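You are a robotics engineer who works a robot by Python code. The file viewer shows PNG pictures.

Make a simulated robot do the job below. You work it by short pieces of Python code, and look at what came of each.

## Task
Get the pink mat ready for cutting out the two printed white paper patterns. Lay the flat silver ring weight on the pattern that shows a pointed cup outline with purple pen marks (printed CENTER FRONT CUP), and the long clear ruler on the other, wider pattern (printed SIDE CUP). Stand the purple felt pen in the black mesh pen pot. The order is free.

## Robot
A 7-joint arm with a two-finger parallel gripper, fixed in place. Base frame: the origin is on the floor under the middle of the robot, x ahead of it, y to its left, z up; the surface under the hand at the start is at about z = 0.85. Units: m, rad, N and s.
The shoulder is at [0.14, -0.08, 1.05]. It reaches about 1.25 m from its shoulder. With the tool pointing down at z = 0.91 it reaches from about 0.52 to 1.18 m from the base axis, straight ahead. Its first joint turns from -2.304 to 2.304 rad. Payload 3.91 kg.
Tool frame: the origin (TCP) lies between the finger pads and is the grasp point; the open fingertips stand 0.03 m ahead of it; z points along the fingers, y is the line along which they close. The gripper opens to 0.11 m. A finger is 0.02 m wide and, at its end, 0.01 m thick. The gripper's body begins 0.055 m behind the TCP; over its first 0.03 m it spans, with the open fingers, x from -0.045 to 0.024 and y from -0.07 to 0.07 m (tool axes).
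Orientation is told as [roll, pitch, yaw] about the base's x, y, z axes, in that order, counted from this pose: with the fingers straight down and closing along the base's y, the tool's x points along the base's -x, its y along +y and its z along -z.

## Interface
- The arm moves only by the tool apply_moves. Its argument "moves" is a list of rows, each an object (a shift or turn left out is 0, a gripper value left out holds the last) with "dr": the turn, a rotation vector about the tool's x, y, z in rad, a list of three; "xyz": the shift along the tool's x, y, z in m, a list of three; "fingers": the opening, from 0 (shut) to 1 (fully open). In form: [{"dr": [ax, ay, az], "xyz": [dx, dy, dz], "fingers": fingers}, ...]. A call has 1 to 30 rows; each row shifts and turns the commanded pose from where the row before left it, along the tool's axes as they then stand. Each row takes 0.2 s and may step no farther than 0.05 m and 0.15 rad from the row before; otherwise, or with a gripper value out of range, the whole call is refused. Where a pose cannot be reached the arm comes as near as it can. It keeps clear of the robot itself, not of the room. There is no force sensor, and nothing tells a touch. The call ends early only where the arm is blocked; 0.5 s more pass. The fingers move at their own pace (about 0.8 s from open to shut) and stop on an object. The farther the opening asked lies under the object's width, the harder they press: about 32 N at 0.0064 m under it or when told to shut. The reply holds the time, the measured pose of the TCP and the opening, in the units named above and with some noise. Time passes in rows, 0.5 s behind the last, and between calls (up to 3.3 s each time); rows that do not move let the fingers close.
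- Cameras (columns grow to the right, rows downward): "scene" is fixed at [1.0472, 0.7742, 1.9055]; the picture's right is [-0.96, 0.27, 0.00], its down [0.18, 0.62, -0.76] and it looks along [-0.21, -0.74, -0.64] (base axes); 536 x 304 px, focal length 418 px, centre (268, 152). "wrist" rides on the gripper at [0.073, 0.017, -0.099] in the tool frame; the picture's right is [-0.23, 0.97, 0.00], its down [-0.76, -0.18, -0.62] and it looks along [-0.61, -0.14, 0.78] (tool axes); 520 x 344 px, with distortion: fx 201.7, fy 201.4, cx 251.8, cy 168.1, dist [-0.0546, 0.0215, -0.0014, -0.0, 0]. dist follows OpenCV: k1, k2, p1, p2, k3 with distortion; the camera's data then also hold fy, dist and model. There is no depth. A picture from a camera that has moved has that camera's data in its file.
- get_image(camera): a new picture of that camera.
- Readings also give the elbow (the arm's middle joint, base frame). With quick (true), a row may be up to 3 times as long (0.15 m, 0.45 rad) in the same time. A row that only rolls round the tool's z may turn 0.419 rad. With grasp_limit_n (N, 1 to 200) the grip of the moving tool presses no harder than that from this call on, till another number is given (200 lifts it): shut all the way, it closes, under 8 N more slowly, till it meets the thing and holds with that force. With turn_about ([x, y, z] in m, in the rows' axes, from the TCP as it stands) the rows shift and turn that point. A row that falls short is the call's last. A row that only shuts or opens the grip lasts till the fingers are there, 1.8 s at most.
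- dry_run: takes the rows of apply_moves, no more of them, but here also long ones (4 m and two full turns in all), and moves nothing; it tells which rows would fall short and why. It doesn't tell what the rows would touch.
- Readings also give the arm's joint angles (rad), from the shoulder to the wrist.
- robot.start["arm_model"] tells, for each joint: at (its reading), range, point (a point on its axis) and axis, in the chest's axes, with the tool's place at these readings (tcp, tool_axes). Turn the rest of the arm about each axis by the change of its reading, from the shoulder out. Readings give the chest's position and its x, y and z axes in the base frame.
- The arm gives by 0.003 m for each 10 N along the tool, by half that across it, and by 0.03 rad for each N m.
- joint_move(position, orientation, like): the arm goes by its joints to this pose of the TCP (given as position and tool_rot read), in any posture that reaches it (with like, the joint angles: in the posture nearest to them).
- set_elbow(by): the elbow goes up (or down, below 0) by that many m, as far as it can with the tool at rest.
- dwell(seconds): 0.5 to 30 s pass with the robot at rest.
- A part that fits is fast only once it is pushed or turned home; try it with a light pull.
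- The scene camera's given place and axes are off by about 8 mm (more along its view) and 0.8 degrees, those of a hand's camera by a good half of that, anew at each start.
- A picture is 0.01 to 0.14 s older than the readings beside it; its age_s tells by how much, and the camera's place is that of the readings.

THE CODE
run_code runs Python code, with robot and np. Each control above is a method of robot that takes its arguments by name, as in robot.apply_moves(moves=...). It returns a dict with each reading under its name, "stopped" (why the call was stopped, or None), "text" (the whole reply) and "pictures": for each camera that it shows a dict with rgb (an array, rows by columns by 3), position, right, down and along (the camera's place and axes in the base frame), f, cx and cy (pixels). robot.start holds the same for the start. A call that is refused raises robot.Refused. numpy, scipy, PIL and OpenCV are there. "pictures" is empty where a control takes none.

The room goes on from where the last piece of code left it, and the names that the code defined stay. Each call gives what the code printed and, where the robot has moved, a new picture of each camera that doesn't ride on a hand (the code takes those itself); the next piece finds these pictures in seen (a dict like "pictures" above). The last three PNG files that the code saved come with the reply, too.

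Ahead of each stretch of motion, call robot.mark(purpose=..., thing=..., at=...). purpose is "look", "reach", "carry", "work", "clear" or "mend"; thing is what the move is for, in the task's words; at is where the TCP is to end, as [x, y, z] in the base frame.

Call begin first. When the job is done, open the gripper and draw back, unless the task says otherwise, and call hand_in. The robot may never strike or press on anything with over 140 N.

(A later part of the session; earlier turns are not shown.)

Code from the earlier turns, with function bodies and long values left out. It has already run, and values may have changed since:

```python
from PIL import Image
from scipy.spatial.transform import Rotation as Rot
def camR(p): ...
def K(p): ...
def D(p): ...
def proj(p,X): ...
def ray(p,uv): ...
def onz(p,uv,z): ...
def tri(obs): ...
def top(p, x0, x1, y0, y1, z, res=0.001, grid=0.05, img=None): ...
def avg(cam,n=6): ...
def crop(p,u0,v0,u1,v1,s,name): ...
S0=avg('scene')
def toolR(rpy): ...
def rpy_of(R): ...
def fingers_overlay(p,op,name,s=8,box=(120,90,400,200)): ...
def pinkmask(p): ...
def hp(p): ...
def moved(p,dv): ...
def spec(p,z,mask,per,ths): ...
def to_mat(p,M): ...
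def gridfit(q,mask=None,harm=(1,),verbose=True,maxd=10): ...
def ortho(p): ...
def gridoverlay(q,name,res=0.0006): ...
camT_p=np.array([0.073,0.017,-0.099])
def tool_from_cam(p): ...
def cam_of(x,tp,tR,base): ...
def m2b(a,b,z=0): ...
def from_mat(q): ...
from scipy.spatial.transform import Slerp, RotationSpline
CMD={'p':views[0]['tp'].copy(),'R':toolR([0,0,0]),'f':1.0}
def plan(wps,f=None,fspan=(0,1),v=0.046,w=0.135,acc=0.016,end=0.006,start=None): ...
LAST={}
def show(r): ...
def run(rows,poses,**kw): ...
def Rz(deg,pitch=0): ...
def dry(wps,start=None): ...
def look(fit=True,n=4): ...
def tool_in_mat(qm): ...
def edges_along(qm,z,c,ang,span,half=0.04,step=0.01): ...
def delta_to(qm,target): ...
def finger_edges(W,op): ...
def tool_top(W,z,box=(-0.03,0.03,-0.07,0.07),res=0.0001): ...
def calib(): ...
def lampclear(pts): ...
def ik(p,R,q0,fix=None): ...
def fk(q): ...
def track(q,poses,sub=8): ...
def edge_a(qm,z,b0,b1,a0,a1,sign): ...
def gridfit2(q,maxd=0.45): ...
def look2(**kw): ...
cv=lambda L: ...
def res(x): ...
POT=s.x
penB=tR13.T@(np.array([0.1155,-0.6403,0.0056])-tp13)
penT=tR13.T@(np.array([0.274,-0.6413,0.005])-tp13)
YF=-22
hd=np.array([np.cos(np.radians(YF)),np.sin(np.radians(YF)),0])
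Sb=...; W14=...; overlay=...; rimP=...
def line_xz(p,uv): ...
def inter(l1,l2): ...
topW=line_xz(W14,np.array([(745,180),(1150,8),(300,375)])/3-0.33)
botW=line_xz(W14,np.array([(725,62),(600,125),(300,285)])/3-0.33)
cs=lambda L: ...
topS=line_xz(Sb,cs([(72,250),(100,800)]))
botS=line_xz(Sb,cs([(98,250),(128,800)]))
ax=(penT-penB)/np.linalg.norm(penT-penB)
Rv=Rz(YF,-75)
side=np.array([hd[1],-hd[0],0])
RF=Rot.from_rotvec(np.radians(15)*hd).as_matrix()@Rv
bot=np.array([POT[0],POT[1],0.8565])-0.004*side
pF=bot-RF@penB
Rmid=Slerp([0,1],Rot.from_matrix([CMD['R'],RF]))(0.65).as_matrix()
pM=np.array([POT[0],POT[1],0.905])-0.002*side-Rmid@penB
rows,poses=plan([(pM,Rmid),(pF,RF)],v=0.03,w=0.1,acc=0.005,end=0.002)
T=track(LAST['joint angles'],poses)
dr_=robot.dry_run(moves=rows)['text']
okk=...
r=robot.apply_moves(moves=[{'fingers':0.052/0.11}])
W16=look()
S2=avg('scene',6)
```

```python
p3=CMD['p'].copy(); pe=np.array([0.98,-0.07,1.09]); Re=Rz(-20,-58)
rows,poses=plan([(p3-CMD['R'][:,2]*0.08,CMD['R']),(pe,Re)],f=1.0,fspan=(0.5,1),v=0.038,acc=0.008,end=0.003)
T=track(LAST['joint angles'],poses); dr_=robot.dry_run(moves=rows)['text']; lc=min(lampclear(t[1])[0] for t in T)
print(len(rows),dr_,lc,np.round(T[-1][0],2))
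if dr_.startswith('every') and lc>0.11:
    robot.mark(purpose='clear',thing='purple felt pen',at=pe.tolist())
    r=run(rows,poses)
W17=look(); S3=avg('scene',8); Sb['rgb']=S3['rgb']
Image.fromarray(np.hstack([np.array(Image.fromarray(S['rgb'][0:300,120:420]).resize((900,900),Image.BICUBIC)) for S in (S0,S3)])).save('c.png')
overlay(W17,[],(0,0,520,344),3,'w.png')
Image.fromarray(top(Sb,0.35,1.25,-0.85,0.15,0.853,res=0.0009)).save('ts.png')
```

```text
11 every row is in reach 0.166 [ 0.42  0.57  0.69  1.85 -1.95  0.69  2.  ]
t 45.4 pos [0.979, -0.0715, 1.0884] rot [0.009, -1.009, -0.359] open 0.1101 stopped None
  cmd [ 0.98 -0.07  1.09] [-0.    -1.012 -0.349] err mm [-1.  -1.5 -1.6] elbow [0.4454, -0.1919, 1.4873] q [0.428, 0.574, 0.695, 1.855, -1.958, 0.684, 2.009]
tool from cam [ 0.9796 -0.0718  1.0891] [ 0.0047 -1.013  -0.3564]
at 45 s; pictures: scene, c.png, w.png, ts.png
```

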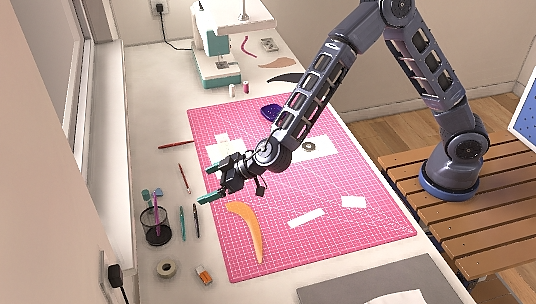

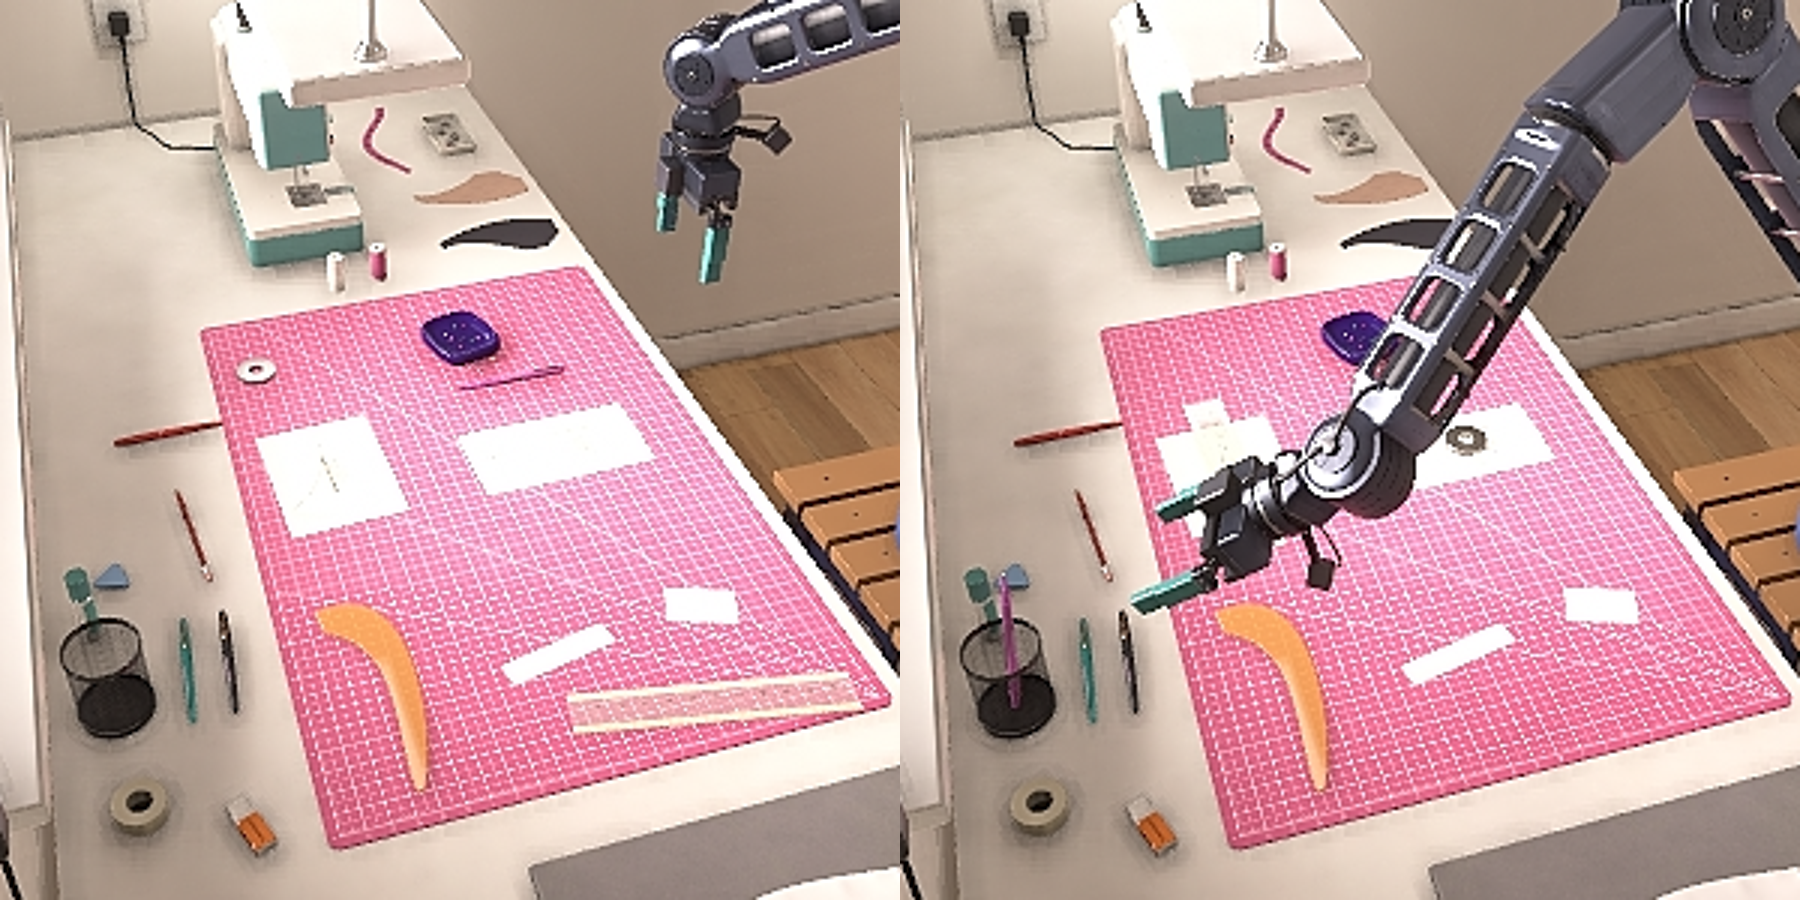

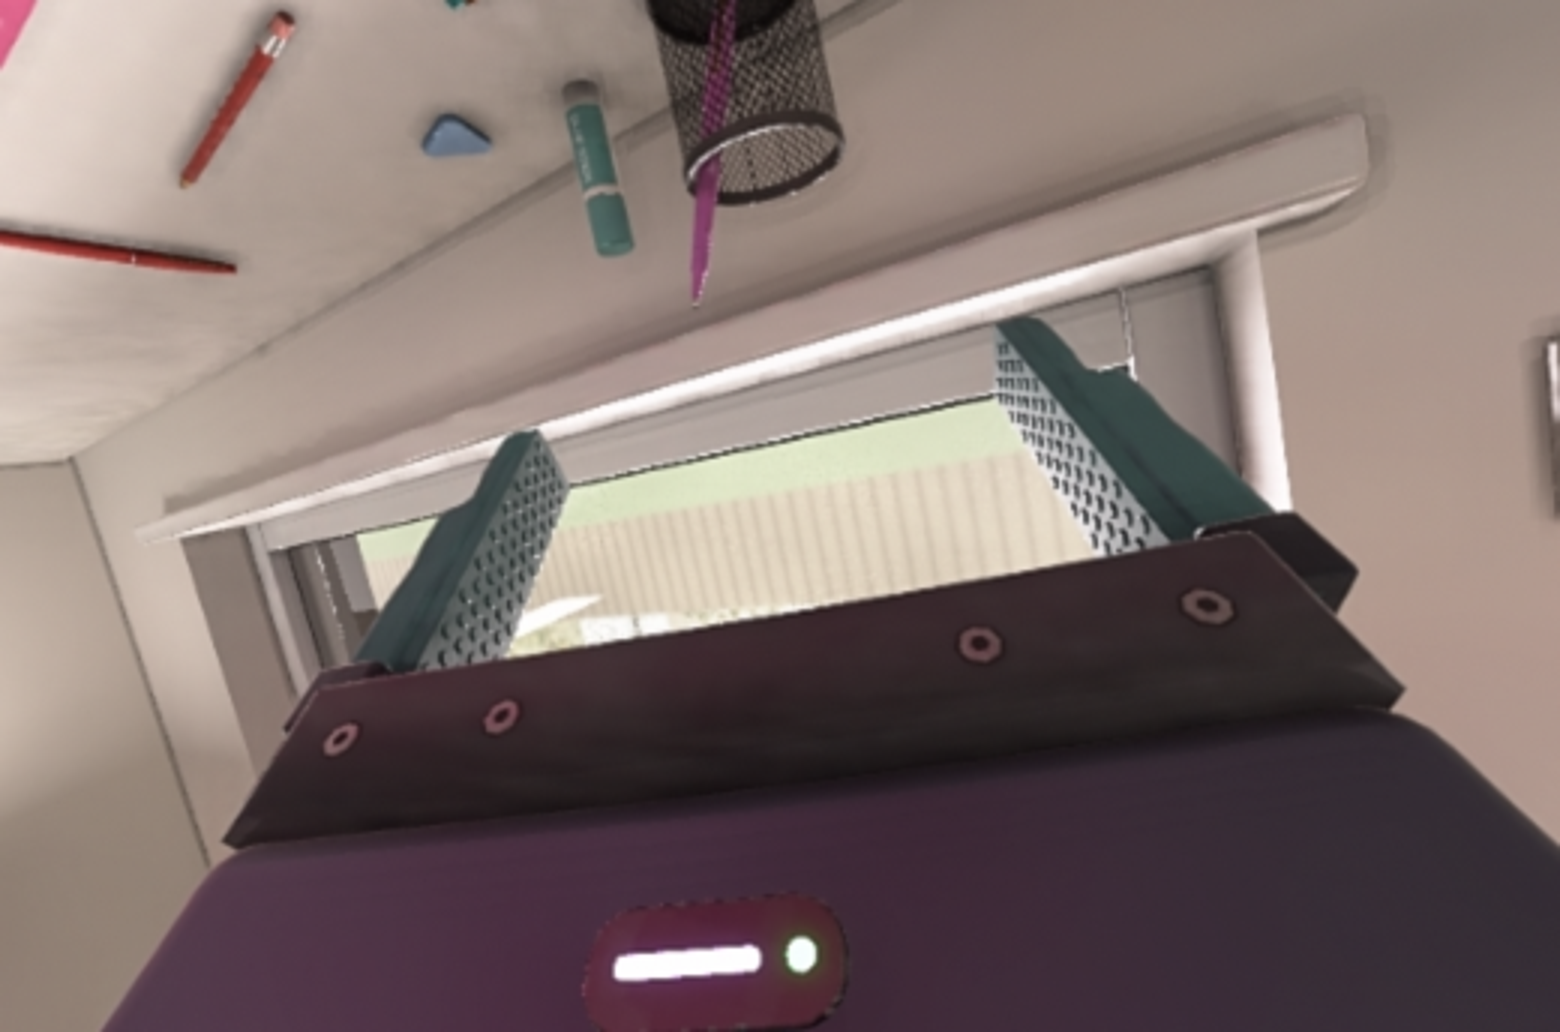

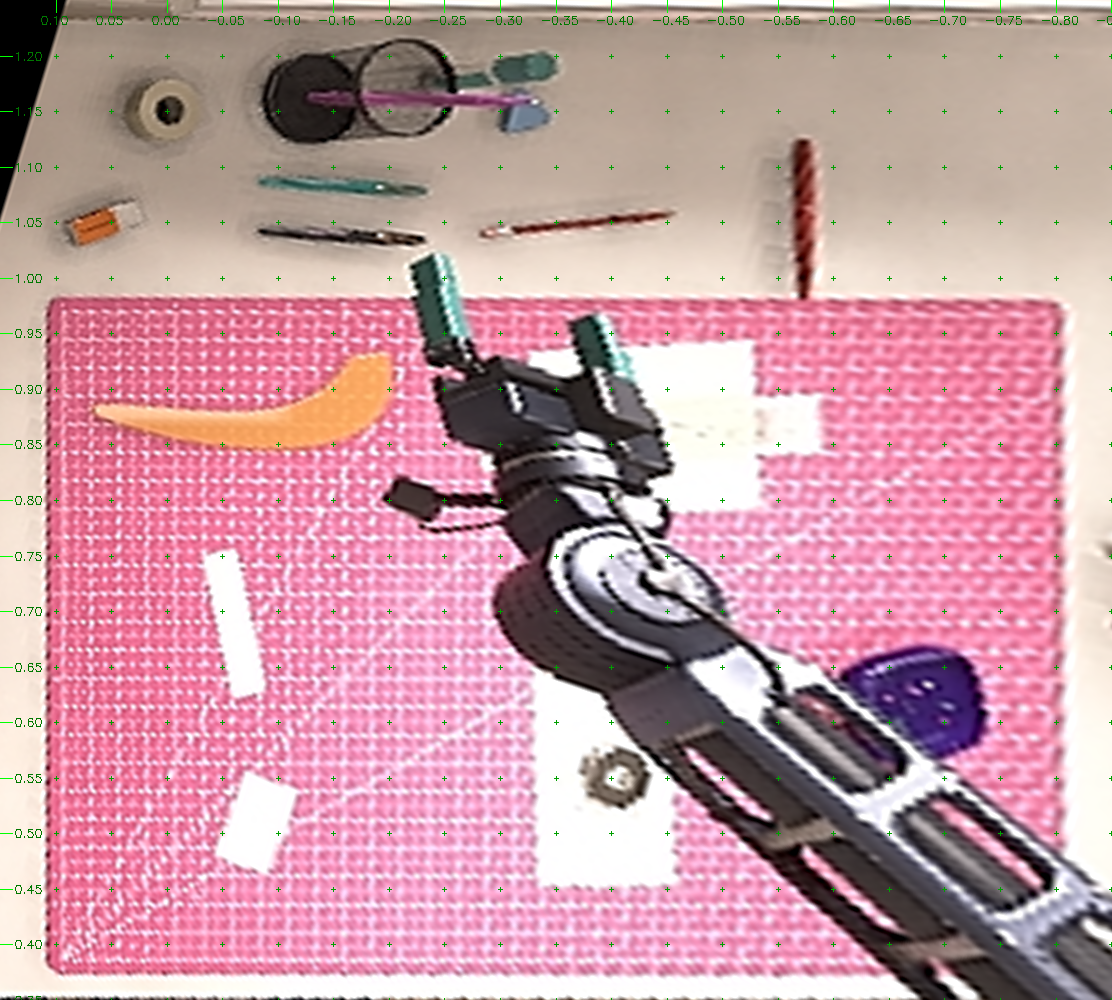

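Request:
hand_in()

```text
Handed in.
```

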